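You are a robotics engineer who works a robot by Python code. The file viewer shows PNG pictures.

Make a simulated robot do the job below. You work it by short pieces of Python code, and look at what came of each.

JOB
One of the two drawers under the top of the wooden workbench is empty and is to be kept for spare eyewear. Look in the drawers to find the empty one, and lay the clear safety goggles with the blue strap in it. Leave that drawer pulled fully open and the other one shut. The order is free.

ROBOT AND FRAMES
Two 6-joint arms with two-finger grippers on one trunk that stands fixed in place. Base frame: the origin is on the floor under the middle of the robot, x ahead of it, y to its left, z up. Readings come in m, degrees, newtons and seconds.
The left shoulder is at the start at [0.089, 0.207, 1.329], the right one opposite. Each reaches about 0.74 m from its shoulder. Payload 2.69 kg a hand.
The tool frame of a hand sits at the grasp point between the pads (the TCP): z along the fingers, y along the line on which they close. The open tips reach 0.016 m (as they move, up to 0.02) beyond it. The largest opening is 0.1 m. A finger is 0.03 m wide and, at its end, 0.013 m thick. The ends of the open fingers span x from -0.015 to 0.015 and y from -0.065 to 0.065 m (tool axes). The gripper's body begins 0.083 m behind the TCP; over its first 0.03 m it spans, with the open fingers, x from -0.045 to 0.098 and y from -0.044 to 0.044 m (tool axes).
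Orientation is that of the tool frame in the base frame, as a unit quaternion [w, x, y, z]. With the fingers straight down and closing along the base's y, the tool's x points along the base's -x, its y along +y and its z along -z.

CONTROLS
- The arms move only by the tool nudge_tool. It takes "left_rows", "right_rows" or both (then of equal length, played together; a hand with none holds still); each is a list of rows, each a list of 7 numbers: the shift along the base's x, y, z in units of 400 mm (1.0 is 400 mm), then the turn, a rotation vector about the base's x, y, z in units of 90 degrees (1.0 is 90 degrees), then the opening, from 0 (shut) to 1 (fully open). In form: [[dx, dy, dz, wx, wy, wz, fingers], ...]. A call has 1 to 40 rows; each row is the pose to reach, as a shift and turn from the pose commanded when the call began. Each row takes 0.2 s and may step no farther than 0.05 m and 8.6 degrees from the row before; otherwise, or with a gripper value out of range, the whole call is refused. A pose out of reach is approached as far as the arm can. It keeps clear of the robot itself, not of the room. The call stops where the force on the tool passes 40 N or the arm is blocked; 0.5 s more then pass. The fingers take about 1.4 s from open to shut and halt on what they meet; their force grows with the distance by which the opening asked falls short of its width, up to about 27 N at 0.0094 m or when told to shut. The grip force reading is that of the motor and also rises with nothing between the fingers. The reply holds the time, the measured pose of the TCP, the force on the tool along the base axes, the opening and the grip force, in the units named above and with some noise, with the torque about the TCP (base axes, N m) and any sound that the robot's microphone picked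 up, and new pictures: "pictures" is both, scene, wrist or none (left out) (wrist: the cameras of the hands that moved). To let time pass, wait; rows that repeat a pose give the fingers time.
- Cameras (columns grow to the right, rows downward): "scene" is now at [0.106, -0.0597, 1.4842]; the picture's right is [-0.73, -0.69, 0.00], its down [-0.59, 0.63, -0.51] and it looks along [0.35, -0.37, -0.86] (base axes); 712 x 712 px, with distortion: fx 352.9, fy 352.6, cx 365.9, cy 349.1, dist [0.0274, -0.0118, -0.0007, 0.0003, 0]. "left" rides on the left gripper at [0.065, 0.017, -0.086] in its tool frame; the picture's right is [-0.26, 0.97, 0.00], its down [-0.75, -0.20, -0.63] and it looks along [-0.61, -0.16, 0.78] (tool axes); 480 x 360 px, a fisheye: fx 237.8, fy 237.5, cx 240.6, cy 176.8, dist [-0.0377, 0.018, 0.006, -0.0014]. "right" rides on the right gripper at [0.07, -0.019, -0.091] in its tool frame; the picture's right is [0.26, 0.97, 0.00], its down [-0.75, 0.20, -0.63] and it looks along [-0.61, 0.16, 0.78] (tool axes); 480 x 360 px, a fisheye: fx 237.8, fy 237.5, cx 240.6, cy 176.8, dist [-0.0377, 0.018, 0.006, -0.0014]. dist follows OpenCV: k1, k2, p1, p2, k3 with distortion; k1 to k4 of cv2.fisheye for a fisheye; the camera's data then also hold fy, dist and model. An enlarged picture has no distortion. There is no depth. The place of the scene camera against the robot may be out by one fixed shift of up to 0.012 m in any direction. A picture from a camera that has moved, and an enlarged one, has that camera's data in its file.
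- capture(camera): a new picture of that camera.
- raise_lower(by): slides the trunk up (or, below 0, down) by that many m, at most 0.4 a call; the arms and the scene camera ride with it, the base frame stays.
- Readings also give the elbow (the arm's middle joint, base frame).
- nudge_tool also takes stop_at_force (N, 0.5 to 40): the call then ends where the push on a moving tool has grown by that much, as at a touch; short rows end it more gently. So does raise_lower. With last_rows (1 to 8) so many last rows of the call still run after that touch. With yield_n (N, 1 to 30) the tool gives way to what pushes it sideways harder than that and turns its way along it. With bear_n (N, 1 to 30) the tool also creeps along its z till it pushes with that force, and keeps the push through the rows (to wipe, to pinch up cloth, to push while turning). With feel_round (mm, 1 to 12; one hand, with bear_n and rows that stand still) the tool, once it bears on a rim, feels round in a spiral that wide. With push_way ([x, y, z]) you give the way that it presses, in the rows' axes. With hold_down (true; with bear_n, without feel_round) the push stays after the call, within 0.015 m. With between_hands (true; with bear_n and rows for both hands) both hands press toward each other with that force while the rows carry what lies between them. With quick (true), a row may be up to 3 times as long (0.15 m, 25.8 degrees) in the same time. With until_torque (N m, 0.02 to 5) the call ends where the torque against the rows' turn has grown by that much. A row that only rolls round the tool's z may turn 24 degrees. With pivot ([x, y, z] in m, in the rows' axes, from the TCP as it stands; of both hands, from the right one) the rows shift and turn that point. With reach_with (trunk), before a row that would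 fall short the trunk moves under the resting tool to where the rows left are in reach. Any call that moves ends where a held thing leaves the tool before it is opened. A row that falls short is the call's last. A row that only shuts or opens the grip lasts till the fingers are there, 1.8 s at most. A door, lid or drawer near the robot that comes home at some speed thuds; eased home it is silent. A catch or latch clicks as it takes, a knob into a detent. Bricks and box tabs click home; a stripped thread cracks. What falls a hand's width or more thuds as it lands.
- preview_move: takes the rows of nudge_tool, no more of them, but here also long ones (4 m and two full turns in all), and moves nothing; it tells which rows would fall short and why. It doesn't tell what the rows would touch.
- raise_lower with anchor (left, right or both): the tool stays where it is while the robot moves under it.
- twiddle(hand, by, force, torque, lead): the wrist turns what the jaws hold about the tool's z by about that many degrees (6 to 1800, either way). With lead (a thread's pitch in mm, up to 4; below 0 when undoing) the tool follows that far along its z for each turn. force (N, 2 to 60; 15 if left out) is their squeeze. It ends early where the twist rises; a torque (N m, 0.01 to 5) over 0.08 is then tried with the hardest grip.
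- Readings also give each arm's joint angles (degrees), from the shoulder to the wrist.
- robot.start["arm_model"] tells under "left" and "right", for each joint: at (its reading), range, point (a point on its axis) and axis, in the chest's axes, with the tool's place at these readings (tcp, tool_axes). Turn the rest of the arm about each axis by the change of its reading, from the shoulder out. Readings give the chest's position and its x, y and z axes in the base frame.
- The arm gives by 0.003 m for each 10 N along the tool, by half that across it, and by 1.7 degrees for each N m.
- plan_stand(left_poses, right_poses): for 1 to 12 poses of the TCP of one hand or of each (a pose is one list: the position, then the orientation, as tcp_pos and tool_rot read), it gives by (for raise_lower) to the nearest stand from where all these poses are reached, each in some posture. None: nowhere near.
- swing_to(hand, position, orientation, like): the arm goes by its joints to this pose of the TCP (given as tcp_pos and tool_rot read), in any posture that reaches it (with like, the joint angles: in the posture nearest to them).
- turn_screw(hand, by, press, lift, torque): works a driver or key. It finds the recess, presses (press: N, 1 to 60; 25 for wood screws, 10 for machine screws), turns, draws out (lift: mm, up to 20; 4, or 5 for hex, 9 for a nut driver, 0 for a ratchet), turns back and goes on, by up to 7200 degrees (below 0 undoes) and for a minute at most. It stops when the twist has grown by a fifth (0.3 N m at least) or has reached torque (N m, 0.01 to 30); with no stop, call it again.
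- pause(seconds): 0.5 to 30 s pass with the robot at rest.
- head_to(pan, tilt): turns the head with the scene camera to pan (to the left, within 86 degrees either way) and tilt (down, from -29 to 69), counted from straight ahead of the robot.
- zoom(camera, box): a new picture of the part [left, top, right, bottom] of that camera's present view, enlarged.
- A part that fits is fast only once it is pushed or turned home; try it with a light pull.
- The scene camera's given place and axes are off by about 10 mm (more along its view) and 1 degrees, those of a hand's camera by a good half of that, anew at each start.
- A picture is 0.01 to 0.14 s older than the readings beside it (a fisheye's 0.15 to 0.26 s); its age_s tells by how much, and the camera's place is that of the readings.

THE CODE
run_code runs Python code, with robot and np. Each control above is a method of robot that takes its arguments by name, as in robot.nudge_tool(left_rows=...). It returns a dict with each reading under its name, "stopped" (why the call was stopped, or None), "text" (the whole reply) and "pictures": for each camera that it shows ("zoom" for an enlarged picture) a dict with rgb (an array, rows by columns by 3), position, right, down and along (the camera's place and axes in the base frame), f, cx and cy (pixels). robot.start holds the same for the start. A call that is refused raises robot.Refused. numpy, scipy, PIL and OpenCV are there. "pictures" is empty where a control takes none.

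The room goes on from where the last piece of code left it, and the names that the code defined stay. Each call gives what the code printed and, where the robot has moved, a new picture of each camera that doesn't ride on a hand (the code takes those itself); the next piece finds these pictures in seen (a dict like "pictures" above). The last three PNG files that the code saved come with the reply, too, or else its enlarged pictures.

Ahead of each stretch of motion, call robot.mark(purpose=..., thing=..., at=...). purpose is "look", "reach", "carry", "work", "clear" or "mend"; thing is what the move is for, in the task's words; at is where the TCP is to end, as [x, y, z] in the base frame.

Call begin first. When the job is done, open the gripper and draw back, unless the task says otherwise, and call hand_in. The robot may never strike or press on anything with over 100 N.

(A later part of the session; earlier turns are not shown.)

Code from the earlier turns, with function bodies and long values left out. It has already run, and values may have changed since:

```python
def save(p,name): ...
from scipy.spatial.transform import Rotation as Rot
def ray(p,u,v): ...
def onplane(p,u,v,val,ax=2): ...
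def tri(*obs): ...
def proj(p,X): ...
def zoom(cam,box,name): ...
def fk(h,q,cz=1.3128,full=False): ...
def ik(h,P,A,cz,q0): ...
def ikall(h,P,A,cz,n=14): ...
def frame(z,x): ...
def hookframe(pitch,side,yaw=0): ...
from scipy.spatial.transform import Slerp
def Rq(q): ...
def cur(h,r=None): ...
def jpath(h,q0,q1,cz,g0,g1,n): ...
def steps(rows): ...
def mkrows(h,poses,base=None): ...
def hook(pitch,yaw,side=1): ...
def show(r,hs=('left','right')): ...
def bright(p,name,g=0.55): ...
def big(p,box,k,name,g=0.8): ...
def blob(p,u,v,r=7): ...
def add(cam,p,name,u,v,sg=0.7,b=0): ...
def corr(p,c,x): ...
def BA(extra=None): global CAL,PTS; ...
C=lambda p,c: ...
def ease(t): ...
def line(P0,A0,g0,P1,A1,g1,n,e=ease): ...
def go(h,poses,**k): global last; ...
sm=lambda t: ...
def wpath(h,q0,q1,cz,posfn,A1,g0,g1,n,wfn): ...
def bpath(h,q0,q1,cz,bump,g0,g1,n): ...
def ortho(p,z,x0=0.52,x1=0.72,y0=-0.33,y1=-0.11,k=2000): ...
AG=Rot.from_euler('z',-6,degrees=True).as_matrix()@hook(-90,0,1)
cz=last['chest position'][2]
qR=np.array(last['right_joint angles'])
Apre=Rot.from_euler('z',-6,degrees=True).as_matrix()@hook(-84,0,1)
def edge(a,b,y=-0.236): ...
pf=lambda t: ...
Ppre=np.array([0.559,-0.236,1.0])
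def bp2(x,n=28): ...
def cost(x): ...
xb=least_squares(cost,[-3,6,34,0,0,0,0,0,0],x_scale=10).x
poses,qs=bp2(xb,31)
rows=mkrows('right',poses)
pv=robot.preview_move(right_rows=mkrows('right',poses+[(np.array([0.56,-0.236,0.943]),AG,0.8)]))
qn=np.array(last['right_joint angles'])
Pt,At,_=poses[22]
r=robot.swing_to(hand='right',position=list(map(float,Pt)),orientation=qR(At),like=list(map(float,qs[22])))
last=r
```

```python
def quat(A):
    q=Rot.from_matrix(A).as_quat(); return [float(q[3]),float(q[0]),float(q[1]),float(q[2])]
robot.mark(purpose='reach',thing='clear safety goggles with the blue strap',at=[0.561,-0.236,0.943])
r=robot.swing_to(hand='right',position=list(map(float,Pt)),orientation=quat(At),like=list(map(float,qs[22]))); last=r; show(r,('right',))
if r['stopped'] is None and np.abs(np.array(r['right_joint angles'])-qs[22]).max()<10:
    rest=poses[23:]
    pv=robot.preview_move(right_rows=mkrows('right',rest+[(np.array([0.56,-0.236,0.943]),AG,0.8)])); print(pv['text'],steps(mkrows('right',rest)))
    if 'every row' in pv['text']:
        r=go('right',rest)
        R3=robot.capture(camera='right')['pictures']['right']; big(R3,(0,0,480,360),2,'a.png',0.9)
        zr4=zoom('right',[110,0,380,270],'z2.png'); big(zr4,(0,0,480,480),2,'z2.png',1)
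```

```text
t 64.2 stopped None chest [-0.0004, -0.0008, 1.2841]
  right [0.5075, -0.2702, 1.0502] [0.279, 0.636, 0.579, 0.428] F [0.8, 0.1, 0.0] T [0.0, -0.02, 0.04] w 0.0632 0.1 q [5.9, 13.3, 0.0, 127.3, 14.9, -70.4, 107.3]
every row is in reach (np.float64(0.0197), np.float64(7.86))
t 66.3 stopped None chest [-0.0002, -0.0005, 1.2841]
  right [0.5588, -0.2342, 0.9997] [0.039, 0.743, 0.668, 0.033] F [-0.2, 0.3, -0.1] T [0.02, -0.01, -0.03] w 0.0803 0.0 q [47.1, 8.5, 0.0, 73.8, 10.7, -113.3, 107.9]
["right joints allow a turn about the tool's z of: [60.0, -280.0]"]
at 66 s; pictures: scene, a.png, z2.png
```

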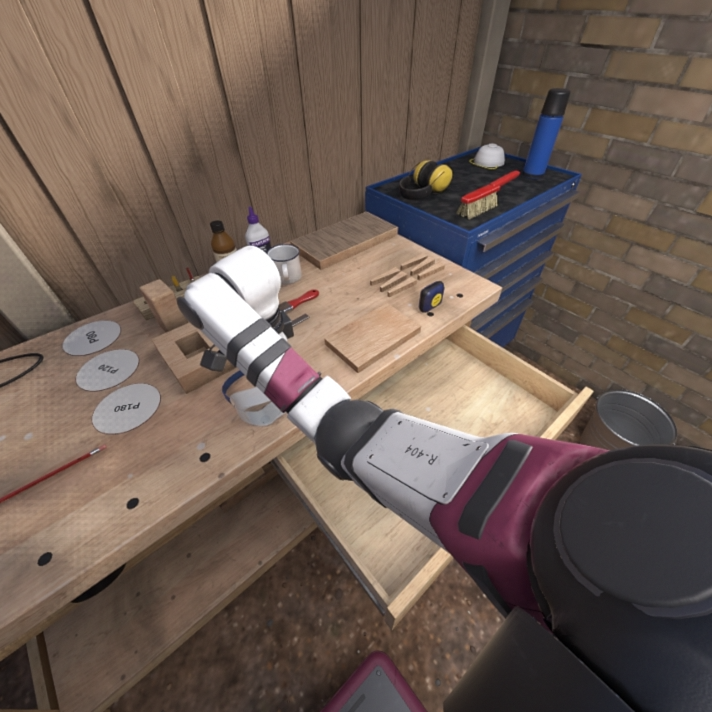

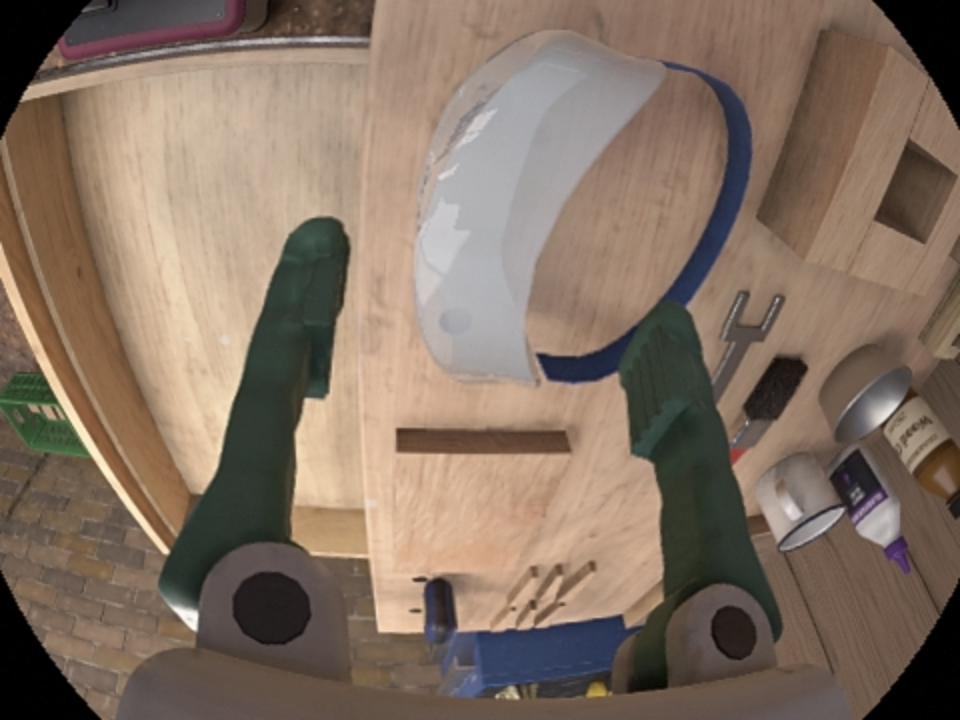

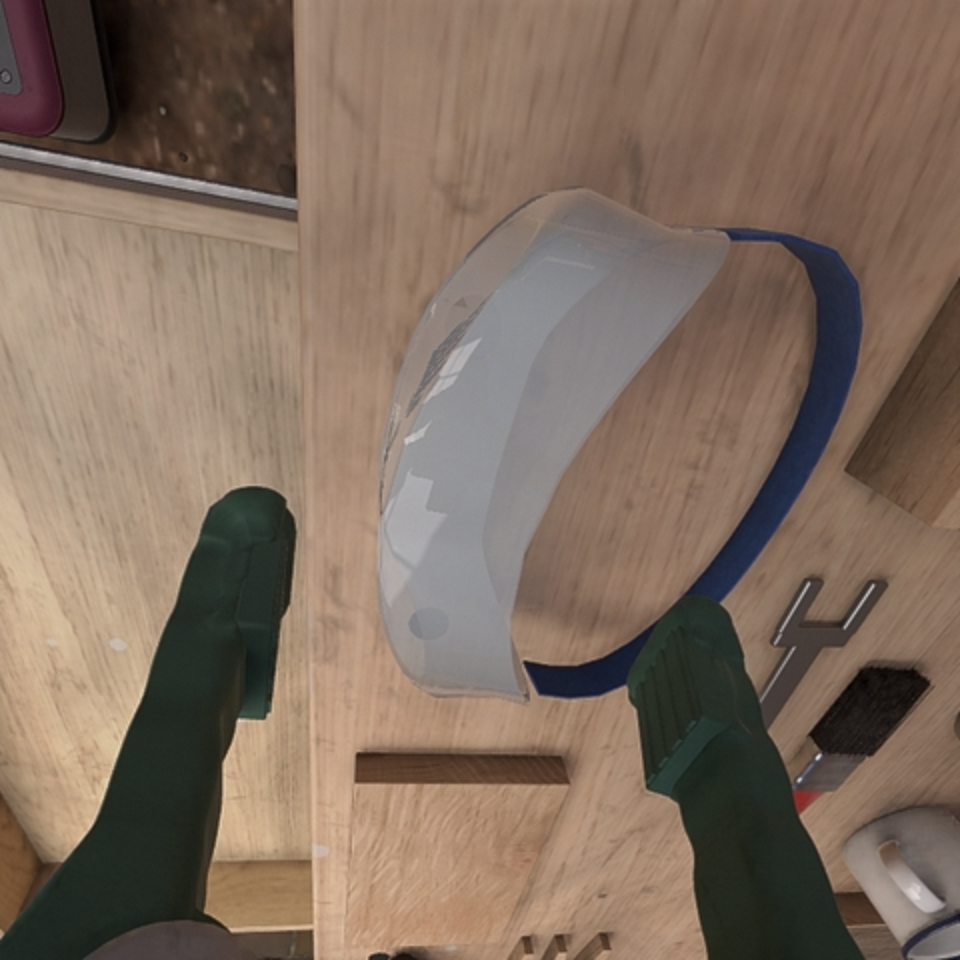

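```python
p=C(zr4,'R')
B=np.array([onplane(p,u/2,v/2,0.954) for u,v in [(728,240),(660,342),(600,422),(560,485),(525,555),(512,630),(526,698)]]); print(B)
F=np.array([onplane(p,u/2,v/2,0.95) for u,v in [(430,305),(395,385),(382,460),(377,540),(384,640)]]); print(F)
xb_=np.interp(-0.238,B[::-1,1],B[::-1,0]); xf_=np.interp(-0.234,F[::-1,1],F[::-1,0]); print(xb_,xf_)
Pg=np.array([(xb_+xf_)/2,-0.237,0.942])
if abs(Pg[0]-0.56)<0.006:
    P,A=cur('right')
    poses=line(P,A,.8,Pg,AG,.8,6)+[(Pg,AG,0.34)]
    r=go('right',poses)
    zr5=zoom('right',[110,30,380,300],'z2.png'); big(zr5,(0,0,480,480),2,'z2.png',1)
    L7=robot.capture(camera='left')['pictures']['left']
    uv=proj(C(L7,'L'),Pg)[0]; zl7=zoom('left',[int(uv[0]-60),int(uv[1]-60),int(uv[0]+60),int(uv[1]+60)],'z1.png')
```

```text
[[ 0.603 -0.168  0.954]
 [ 0.596 -0.186  0.954]
 [ 0.588 -0.204  0.954]
 [ 0.583 -0.22   0.954]
 [ 0.578 -0.241  0.954]
 [ 0.58  -0.267  0.954]
 [ 0.592 -0.295  0.954]]
[[ 0.546 -0.187  0.95 ]
 [ 0.54  -0.204  0.95 ]
 [ 0.538 -0.221  0.95 ]
 [ 0.538 -0.243  0.95 ]
 [ 0.543 -0.277  0.95 ]]
0.579005656903074 0.5382973250391555
t 68.9 stopped None chest [-0.0005, -0.0005, 1.2842]
  right [0.5586, -0.24, 0.9432] [0.002, 0.743, 0.669, 0.004] F [-0.2, 0.5, 0.5] T [-0.02, -0.01, 0.0] w 0.0442 24.0 q [48.2, 8.4, 0.0, 57.9, 11.7, -103.7, 105.6]
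["right joints allow a turn about the tool's z of: [60.0, -270.0]"]
at 69 s; pictures: scene, z2.png, z1.png
```

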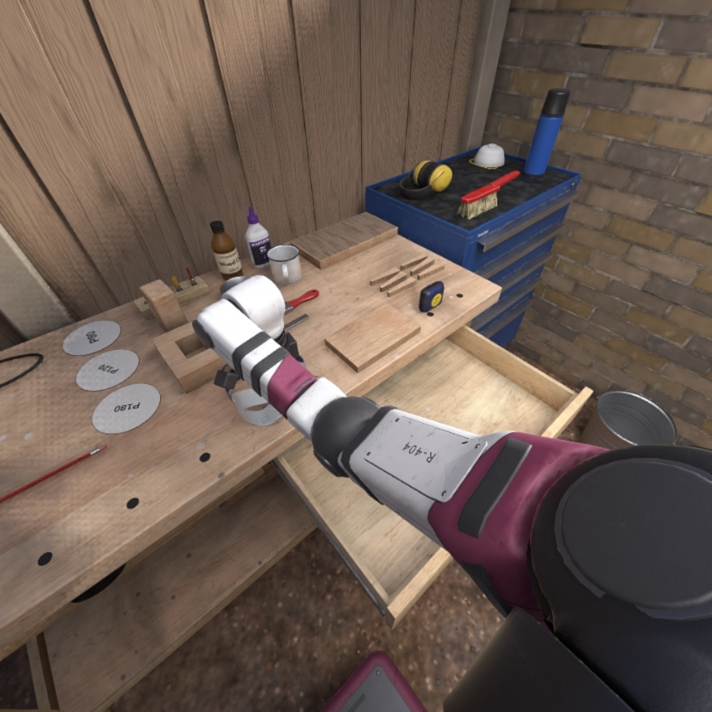

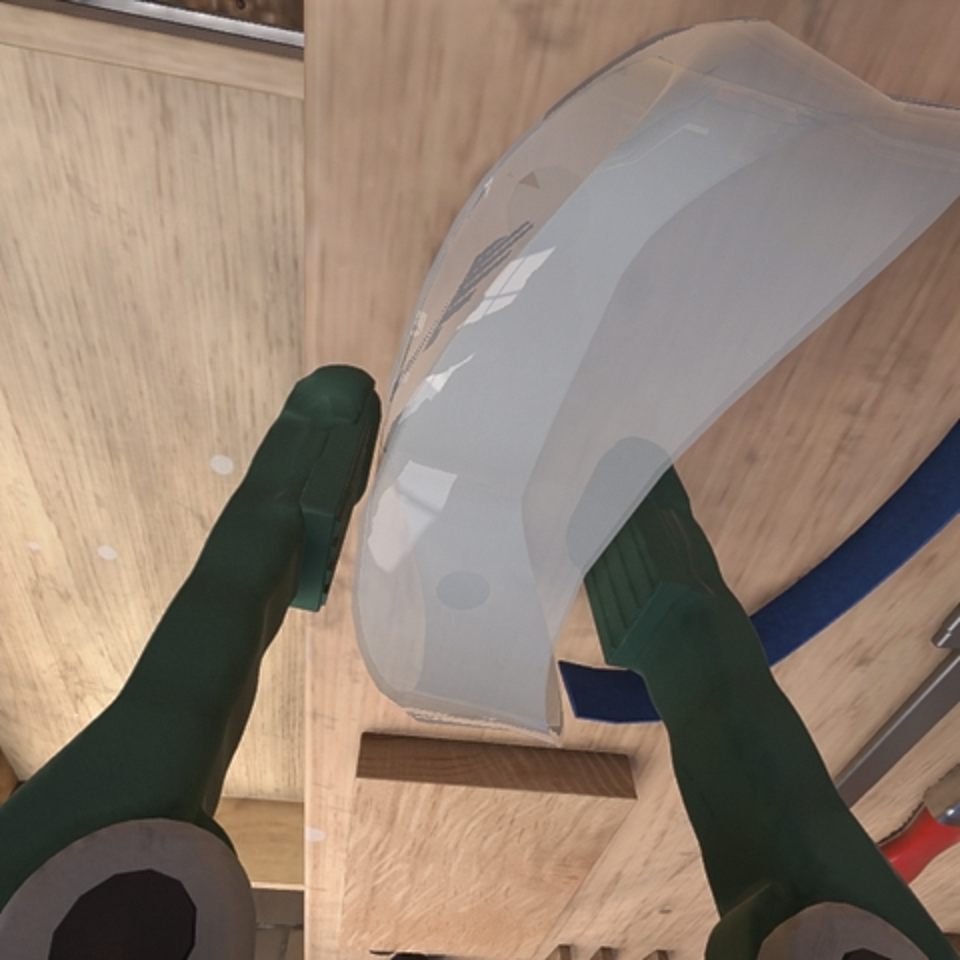

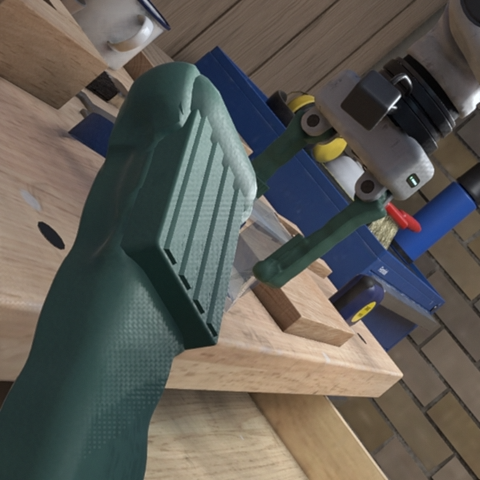

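```python
from scipy.interpolate import PchipInterpolator
def spline(W,A0,A1,g0,g1,n,e=sm):
    W=np.array(W,float); d=np.r_[0,np.cumsum(np.linalg.norm(np.diff(W,axis=0),axis=1))]; f=PchipInterpolator(d/d[-1],W)
    sl=Slerp([0,1],Rot.from_matrix([A0,A1])); ts=[min(1,e(i/n)) for i in range(1,n+1)]
    return [(f(t),sl(t).as_matrix(),g0+(g1-g0)*t) for t in ts]
P,A=cur('right')
poses=spline([P,P+[-0.002,0,0.022],[0.525,-0.245,0.980],[0.43,-0.31,0.972],[0.345,-0.40,0.94],[0.315,-0.445,0.87],[0.31,-0.455,0.80]],A,A,0.34,0.34,20)
rows=mkrows('right',poses); pv=robot.preview_move(right_rows=mkrows('right',poses+[(np.array([0.31,-0.455,0.77]),A,0.34)])); print(steps(rows),pv['text'])
q=np.array(last['right_joint angles'])
for p_,a_,_ in poses[::2]:
    q,e=ik('right',p_,a_,cz,q); print(p_,q.round(0),round(e,4))
if 'every row' in pv['text']:
    robot.mark(purpose='carry',thing='clear safety goggles, into the empty right drawer',at=[0.31,-0.455,0.785])
    r=go('right',poses)
    if r['stopped'] is None and abs(r['right_gripper_width']-0.044)<0.004 and np.linalg.norm(cur('right')[0]-[0.31,-0.455,0.80])<0.01:
        zr6=zoom('right',[110,30,380,300],'z1.png')
        P,A=cur('right')
        r=go('right',line(P,A,.34,P+[0,0,-0.028],A,.34,6,e=lambda t:t),stop_at_force=2.5)
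    zr7=zoom('right',[110,30,380,300],'z2.png'); big(zr7,(0,0,480,480),2,'z2.png',1)
```

```text
(np.float64(0.0353), np.float64(0.0)) right hand would fall short: row 4, 5, 6, 7, 8, 9, 10, 11, 12, 13, 14, 15, 16 (row 4: joint 5 at its end (1 is at the shoulder); short by 0.009 m and 0.0 degrees; another posture of the arm reaches the last pose; with reach_with the robot looks for a place from which the rows are in reach)
[ 0.558 -0.24   0.95 ] [  49.    9.    0.   59.   12. -105.  106.] 0.0
[ 0.551 -0.241  0.971] [  48.    9.    0.   66.   13. -111.  107.] 0.0
[ 0.509 -0.251  0.98 ] [  41.   10.    0.   78.   12. -115.  107.] 0.0232
[ 0.461 -0.283  0.976] [  29.   14.    0.   91.   17. -115.  106.] 0.0458
[ 0.412 -0.326  0.969] [  14.   31.    0.  111.   39. -115.  114.] 0.0435
[ 0.365 -0.375  0.953] [   6.   40.    0.  119.   46. -115.  118.] 0.0095
[ 0.333 -0.416  0.925] [  -2.   45.    0.  116.   48. -106.  115.] 0.0
[ 0.316 -0.444  0.875] [ -6.  43.   0. 107.  43. -96. 106.] 0.0
[ 0.311 -0.452  0.833] [ -5.  38.   0.  97.  38. -90.  99.] 0.0
[ 0.31  -0.455  0.806] [ -4.  35.   0.  90.  35. -86.  95.] 0.0
at 69 s; pictures: scene
```

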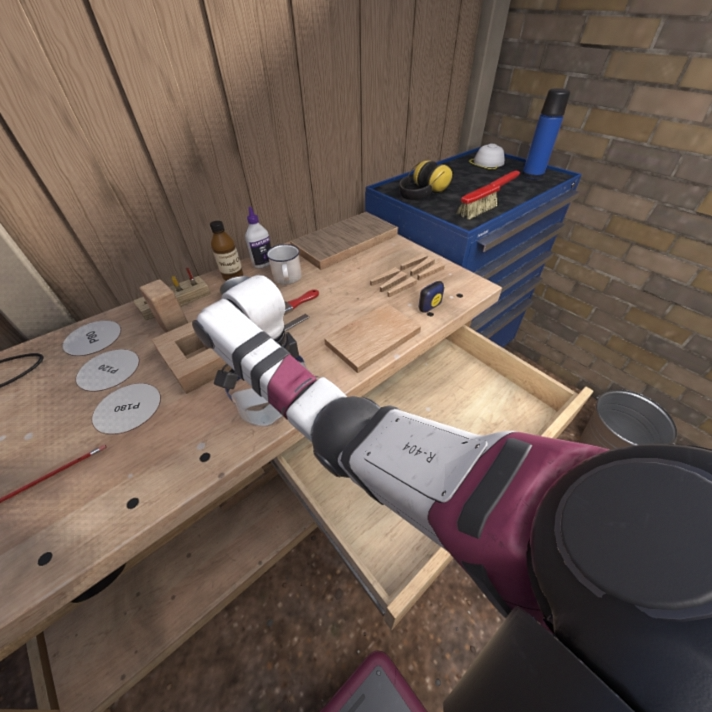

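```python
P,A=cur('right'); n=20
poses=spline([P,P+[-0.002,0,0.022],[0.525,-0.245,0.980],[0.43,-0.31,0.972],[0.345,-0.40,0.94],[0.315,-0.445,0.87],[0.31,-0.455,0.80]],A,A,0.34,0.34,n)
tilt=PchipInterpolator([0,0.045,0.15,0.38,0.62,0.85,1],[0,0.5,9,21,12,1,0])
poses=[(p_,Rot.from_euler('y',-float(tilt(min(1,sm((i+1)/n)))),degrees=True).as_matrix()@a_,g_) for i,(p_,a_,g_) in enumerate(poses)]
rows=mkrows('right',poses); pv=robot.preview_move(right_rows=mkrows('right',poses+[(np.array([0.31,-0.455,0.77]),A,0.34)])); print(steps(rows),pv['text'])
q=np.array(last['right_joint angles']); Q=[]
for p_,a_,_ in poses:
    q,e=ik('right',p_,a_,cz,q); Q.append(q)
Q=np.array(Q); print(Q[:,5].round(0),Q[:,3].round(0))
if 'every row' in pv['text'] and Q[:,5].min()>-112:
    robot.mark(purpose='carry',thing='clear safety goggles, into the empty right drawer',at=[0.31,-0.455,0.785])
    r=go('right',poses)
    if r['stopped'] is None and abs(r['right_gripper_width']-0.044)<0.004 and np.linalg.norm(cur('right')[0]-[0.31,-0.455,0.80])<0.01:
        zr6=zoom('right',[110,30,380,300],'z1.png')
        P,A=cur('right')
        r=go('right',line(P,A,.34,P+[0,0,-0.028],A,.34,6,e=lambda t:t),stop_at_force=2.5)
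    zr7=zoom('right',[110,30,380,300],'z2.png'); big(zr7,(0,0,480,480),2,'z2.png',1)
```

```text
(np.float64(0.0353), np.float64(4.27)) right hand would fall short: row 5, 6 (row 5: joint 5 at its end (1 is at the shoulder); short by 0.018 m and 3.0 degrees; another posture of the arm reaches the last pose; with reach_with the robot looks for a place from which the rows are in reach)
[-105. -108. -111. -115. -115. -115. -114. -111. -109. -106. -101.  -97.  -96.  -96.  -94.  -92.  -90.  -88.  -86.  -85.] [ 59.  62.  68.  83.  94. 105. 115. 122. 126. 128. 127. 125. 121. 114. 108. 102.  98.  93.  90.  89.]
at 69 s; pictures: scene
```

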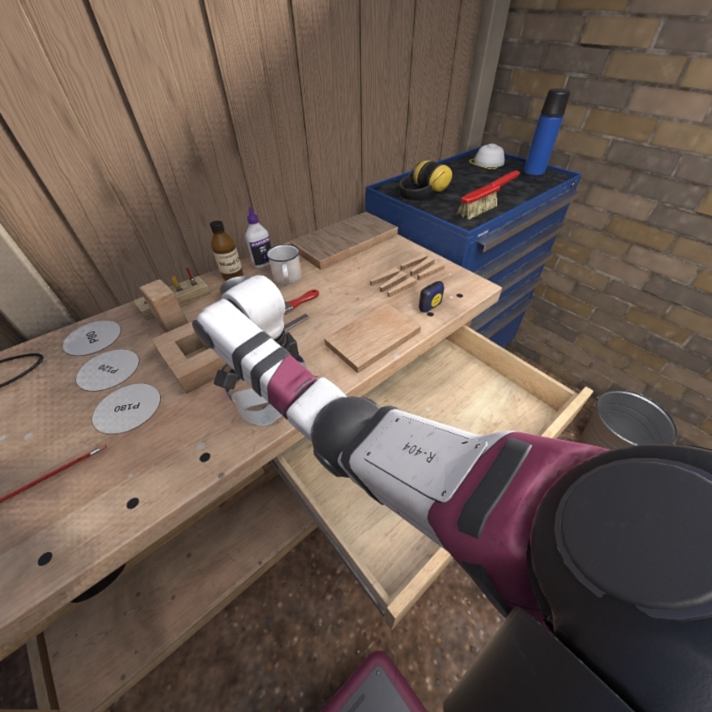

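```python
P,A=cur('right'); n=22
base=spline([P,P+[-0.002,0,0.018],[0.525,-0.247,0.970],[0.43,-0.315,0.958],[0.345,-0.40,0.925],[0.315,-0.445,0.865],[0.31,-0.455,0.80]],A,A,0.34,0.34,n)
for k in (1,1.2,1.4,1.6):
    tilt=PchipInterpolator([0,0.04,0.15,0.30,0.52,0.8,1],k*np.array([0,1.5,14,20,12,1,0]))
    poses=[(p_,Rot.from_euler('y',-float(tilt(min(1,sm((i+1)/n)))),degrees=True).as_matrix()@a_,g_) for i,(p_,a_,g_) in enumerate(base)]
    q=np.array(last['right_joint angles']); Q=[]
    for p_,a_,_ in poses:
        q,e=ik('right',p_,a_,cz,q); Q.append(q)
    Q=np.array(Q); print(k,Q[:,5].round(0))
    if Q[:,5].min()>-112: break
# clearance of the goggles' underside over the bench top
G=np.array([[x,y,0.8805] for x in (0.545,0.58,0.62,0.68) for y in (-0.16,-0.32)]); Gt=(G-P)@A
cl=[]
for p_,a_,_ in poses:
    Wd=p_+Gt@a_.T; m=Wd[:,0]>0.495; cl.append((Wd[m,2]-0.8805).min() if m.any() else 1)
print(np.round(cl,3))
rows=mkrows('right',poses); pv=robot.preview_move(right_rows=mkrows('right',poses+[(np.array([0.31,-0.455,0.77]),A,0.34)])); print(steps(rows),pv['text'])
if 'every row' in pv['text'] and Q[:,5].min()>-112 and min(cl[2:])>0.012 and steps(rows)[1]<8.5:
    robot.mark(purpose='carry',thing='clear safety goggles, into the empty right drawer',at=[0.31,-0.455,0.785])
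    r=go('right',poses)
    if r['stopped'] is None and abs(r['right_gripper_width']-0.044)<0.004 and np.linalg.norm(cur('right')[0]-[0.31,-0.455,0.80])<0.01:
        zr6=zoom('right',[110,30,380,300],'z1.png')
        P,A=cur('right')
        r=go('right',line(P,A,.34,P+[0,0,-0.028],A,.34,6,e=lambda t:t),stop_at_force=2.5)
    zr7=zoom('right',[110,30,380,300],'z2.png'); big(zr7,(0,0,480,480),2,'z2.png',1)
```

```text
1 [-105. -107. -109. -111. -111. -111. -110. -109. -110. -111. -110. -107. -105. -103. -100.  -96.  -94.  -91.  -89.  -87.  -86.  -85.]
[0.005 0.015 0.021 0.025 0.025 0.024 0.034 0.031 0.039 0.047 0.034 0.02  1.    1.    1.    1.    1.    1.    1.    1.    1.    1.   ]
(np.float64(0.0304), np.float64(5.48)) every row is in reach
t 73.8 stopped None chest [-0.0003, -0.0009, 1.2841]
  right [0.3098, -0.4544, 0.8001] [0.0, 0.743, 0.669, 0.002] F [0.4, 0.8, -0.9] T [0.0, 0.03, -0.03] w 0.0442 23.0 q [-3.7, 34.2, 0.0, 88.4, 34.4, -85.0, 94.0]
["right joints allow a turn about the tool's z of: [70.0, -260.0]"]
t 75.3 stopped stopped in row 5 (right hand): the force on the tool changed by as much as was asked; the commanded pose now lies on the row's line, as far along as the tool got chest [-0.0003, -0.0009, 1.2841]
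  right [0.3099, -0.4545, 0.7839] [0.001, 0.743, 0.669, 0.003] F [0.0, 0.0, -0.1] T [0.01, 0.01, 0.02] w 0.0442 23.2 q [-2.8, 32.7, 0.0, 84.7, 33.1, -82.4, 92.3]
["right joints allow a turn about the tool's z of: [80.0, -260.0]", "stopped in row 5 (right hand): the force on the tool changed by as much as was asked; the commanded pose now lies on the row's line, as far along as the tool got"]
at 75 s; pictures: scene, z1.png, z2.png
```

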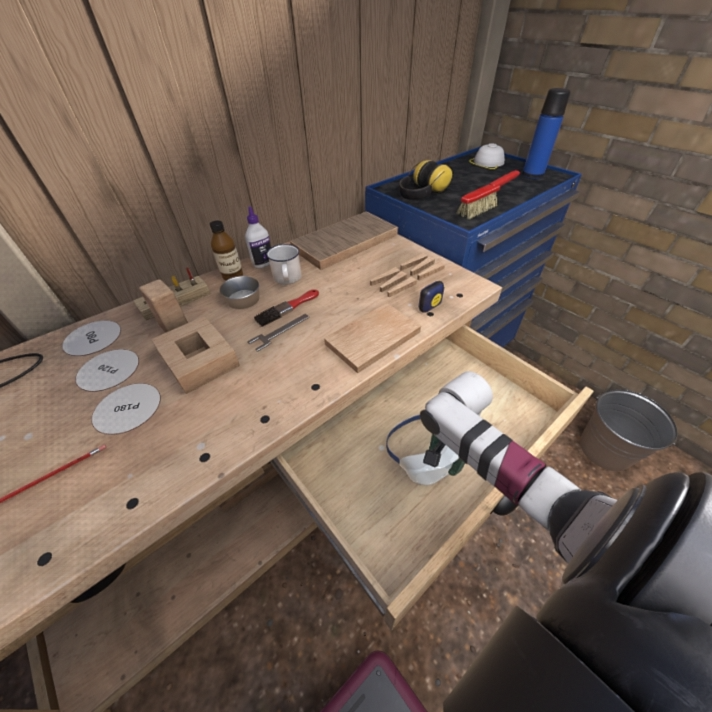

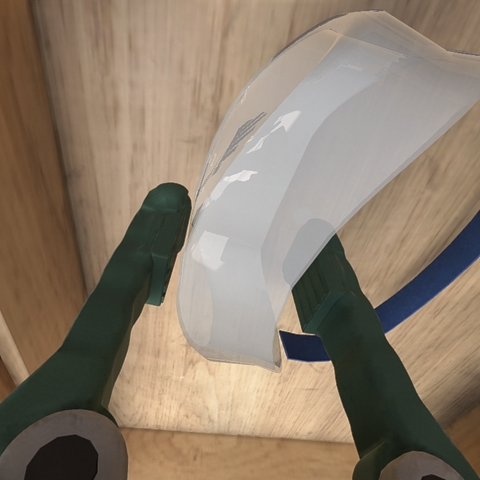

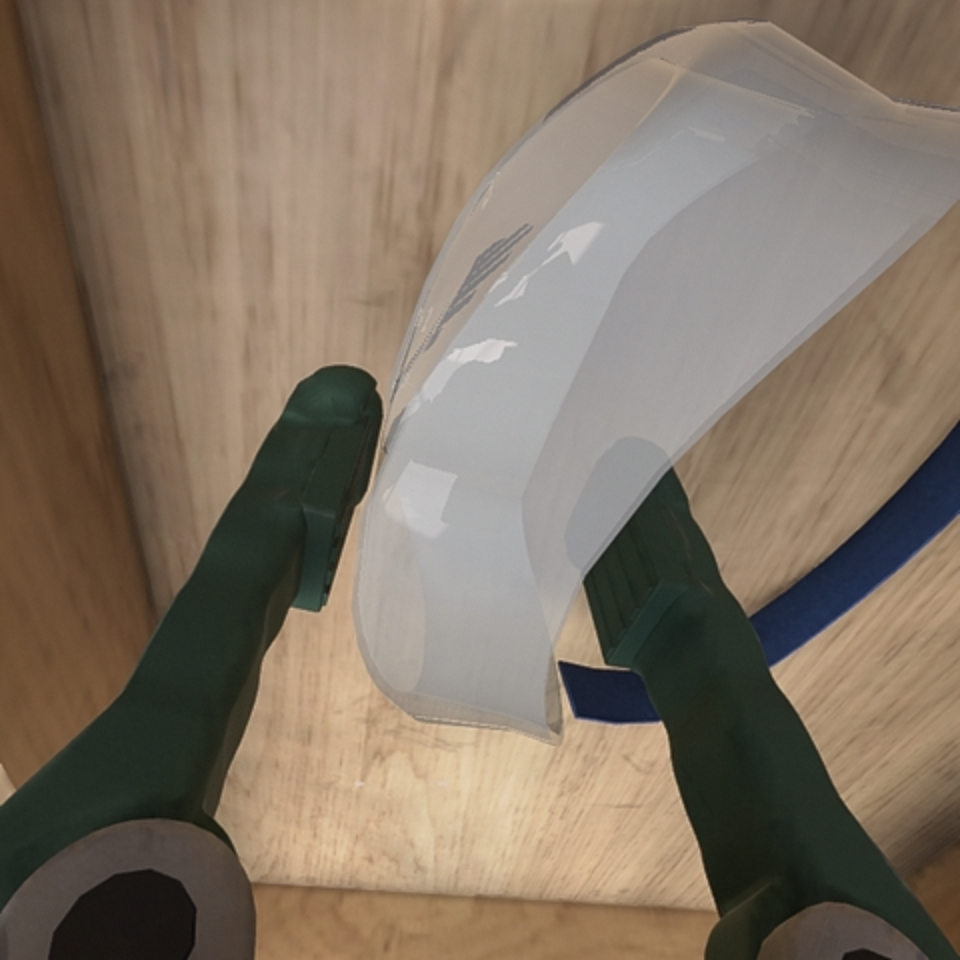

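```python
P,A=cur('right'); Pe=[0.295,-0.53,0.97]
poses=[(P,A,0.78)]+spline([P,P+[0,0,0.05],[0.305,-0.48,0.91],Pe],A,A,0.78,1.0,9)
pv=robot.preview_move(right_rows=mkrows('right',poses)); print(pv['text'])
if 'every row' in pv['text']:
    robot.mark(purpose='clear',thing='clear safety goggles in the right drawer',at=Pe)
    r=go('right',poses)
    ze=zoom('scene',[260,300,600,640],'z1.png')
    R9=robot.capture(camera='right')['pictures']['right']; big(R9,(0,0,480,360),2,'a.png',0.9)
    zle=zoom('scene',[0,410,300,710],'z2.png')
```

```text
every row is in reach
t 78.5 stopped None chest [-0.0003, -0.0008, 1.2841]
  right [0.2957, -0.5288, 0.9721] [0.0, 0.743, 0.669, 0.004] F [0.3, -0.2, 1.0] T [-0.02, -0.01, 0.02] w 0.0999 0.1 q [-16.8, 80.2, 0.0, 107.2, 76.8, -77.0, 108.3]
["right joints allow a turn about the tool's z of: [60.0, -280.0]"]
at 79 s; pictures: scene, z1.png, a.png, z2.png
```

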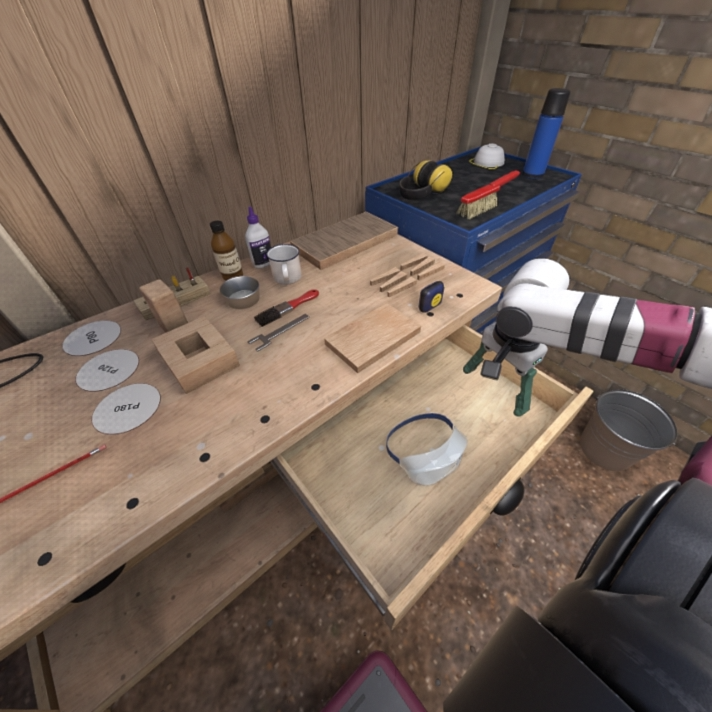

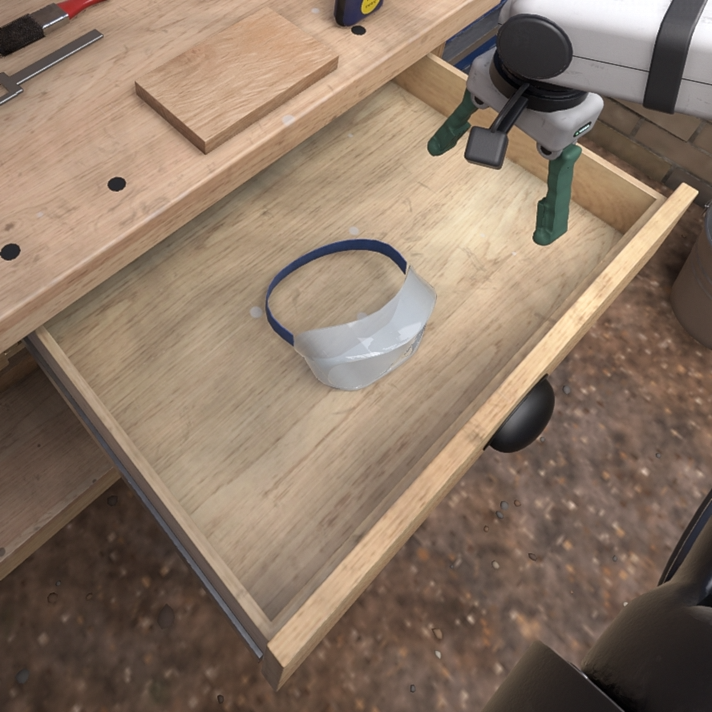

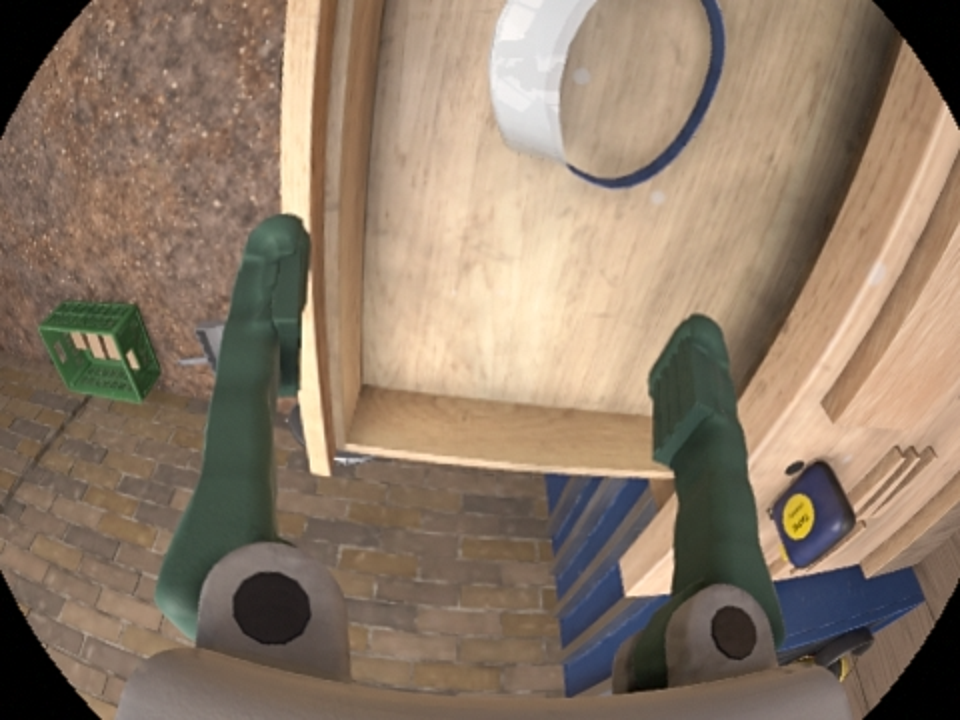

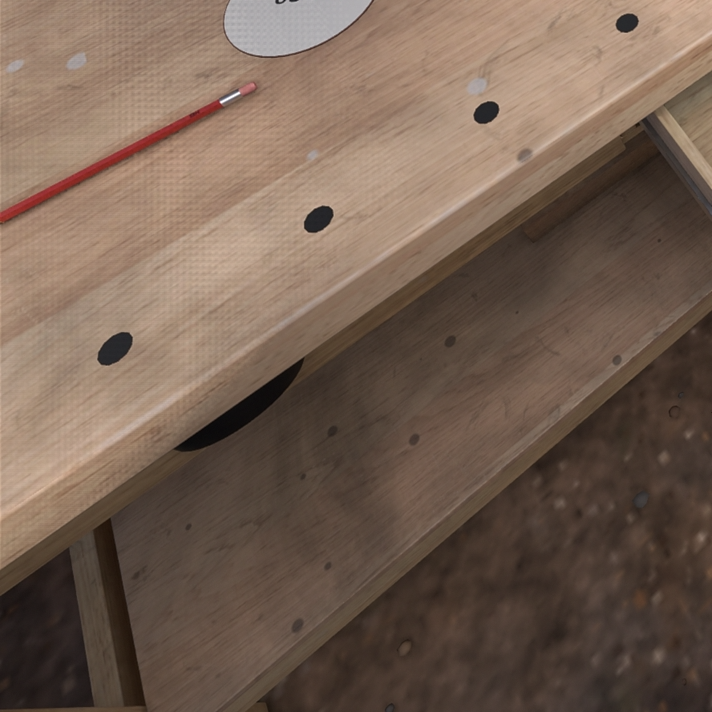

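```python
zeC,zleC=C(ze,'S'),C(zle,'S')
print('right front corners',onplane(zeC,282,656,0.825),onplane(zeC,698,192,0.825),'(just after the stop: 0.191, 0.184)')
print('left lip',[onplane(zleC,*uv,0.7545).round(3).tolist() for uv in [(215,443),(250,421),(285,390)]],'(shut: 0.541)')
```

```text
right front corners [ 0.191 -0.182  0.825] [ 0.182 -0.803  0.825] (just after the stop: 0.191, 0.184)
left lip [[0.546, 0.173, 0.754], [0.544, 0.151, 0.754], [0.548, 0.126, 0.754]] (shut: 0.541)
at 79 s; pictures: none, as the robot has not moved
```

Request:
hand_in()

```text
Handed in.
```

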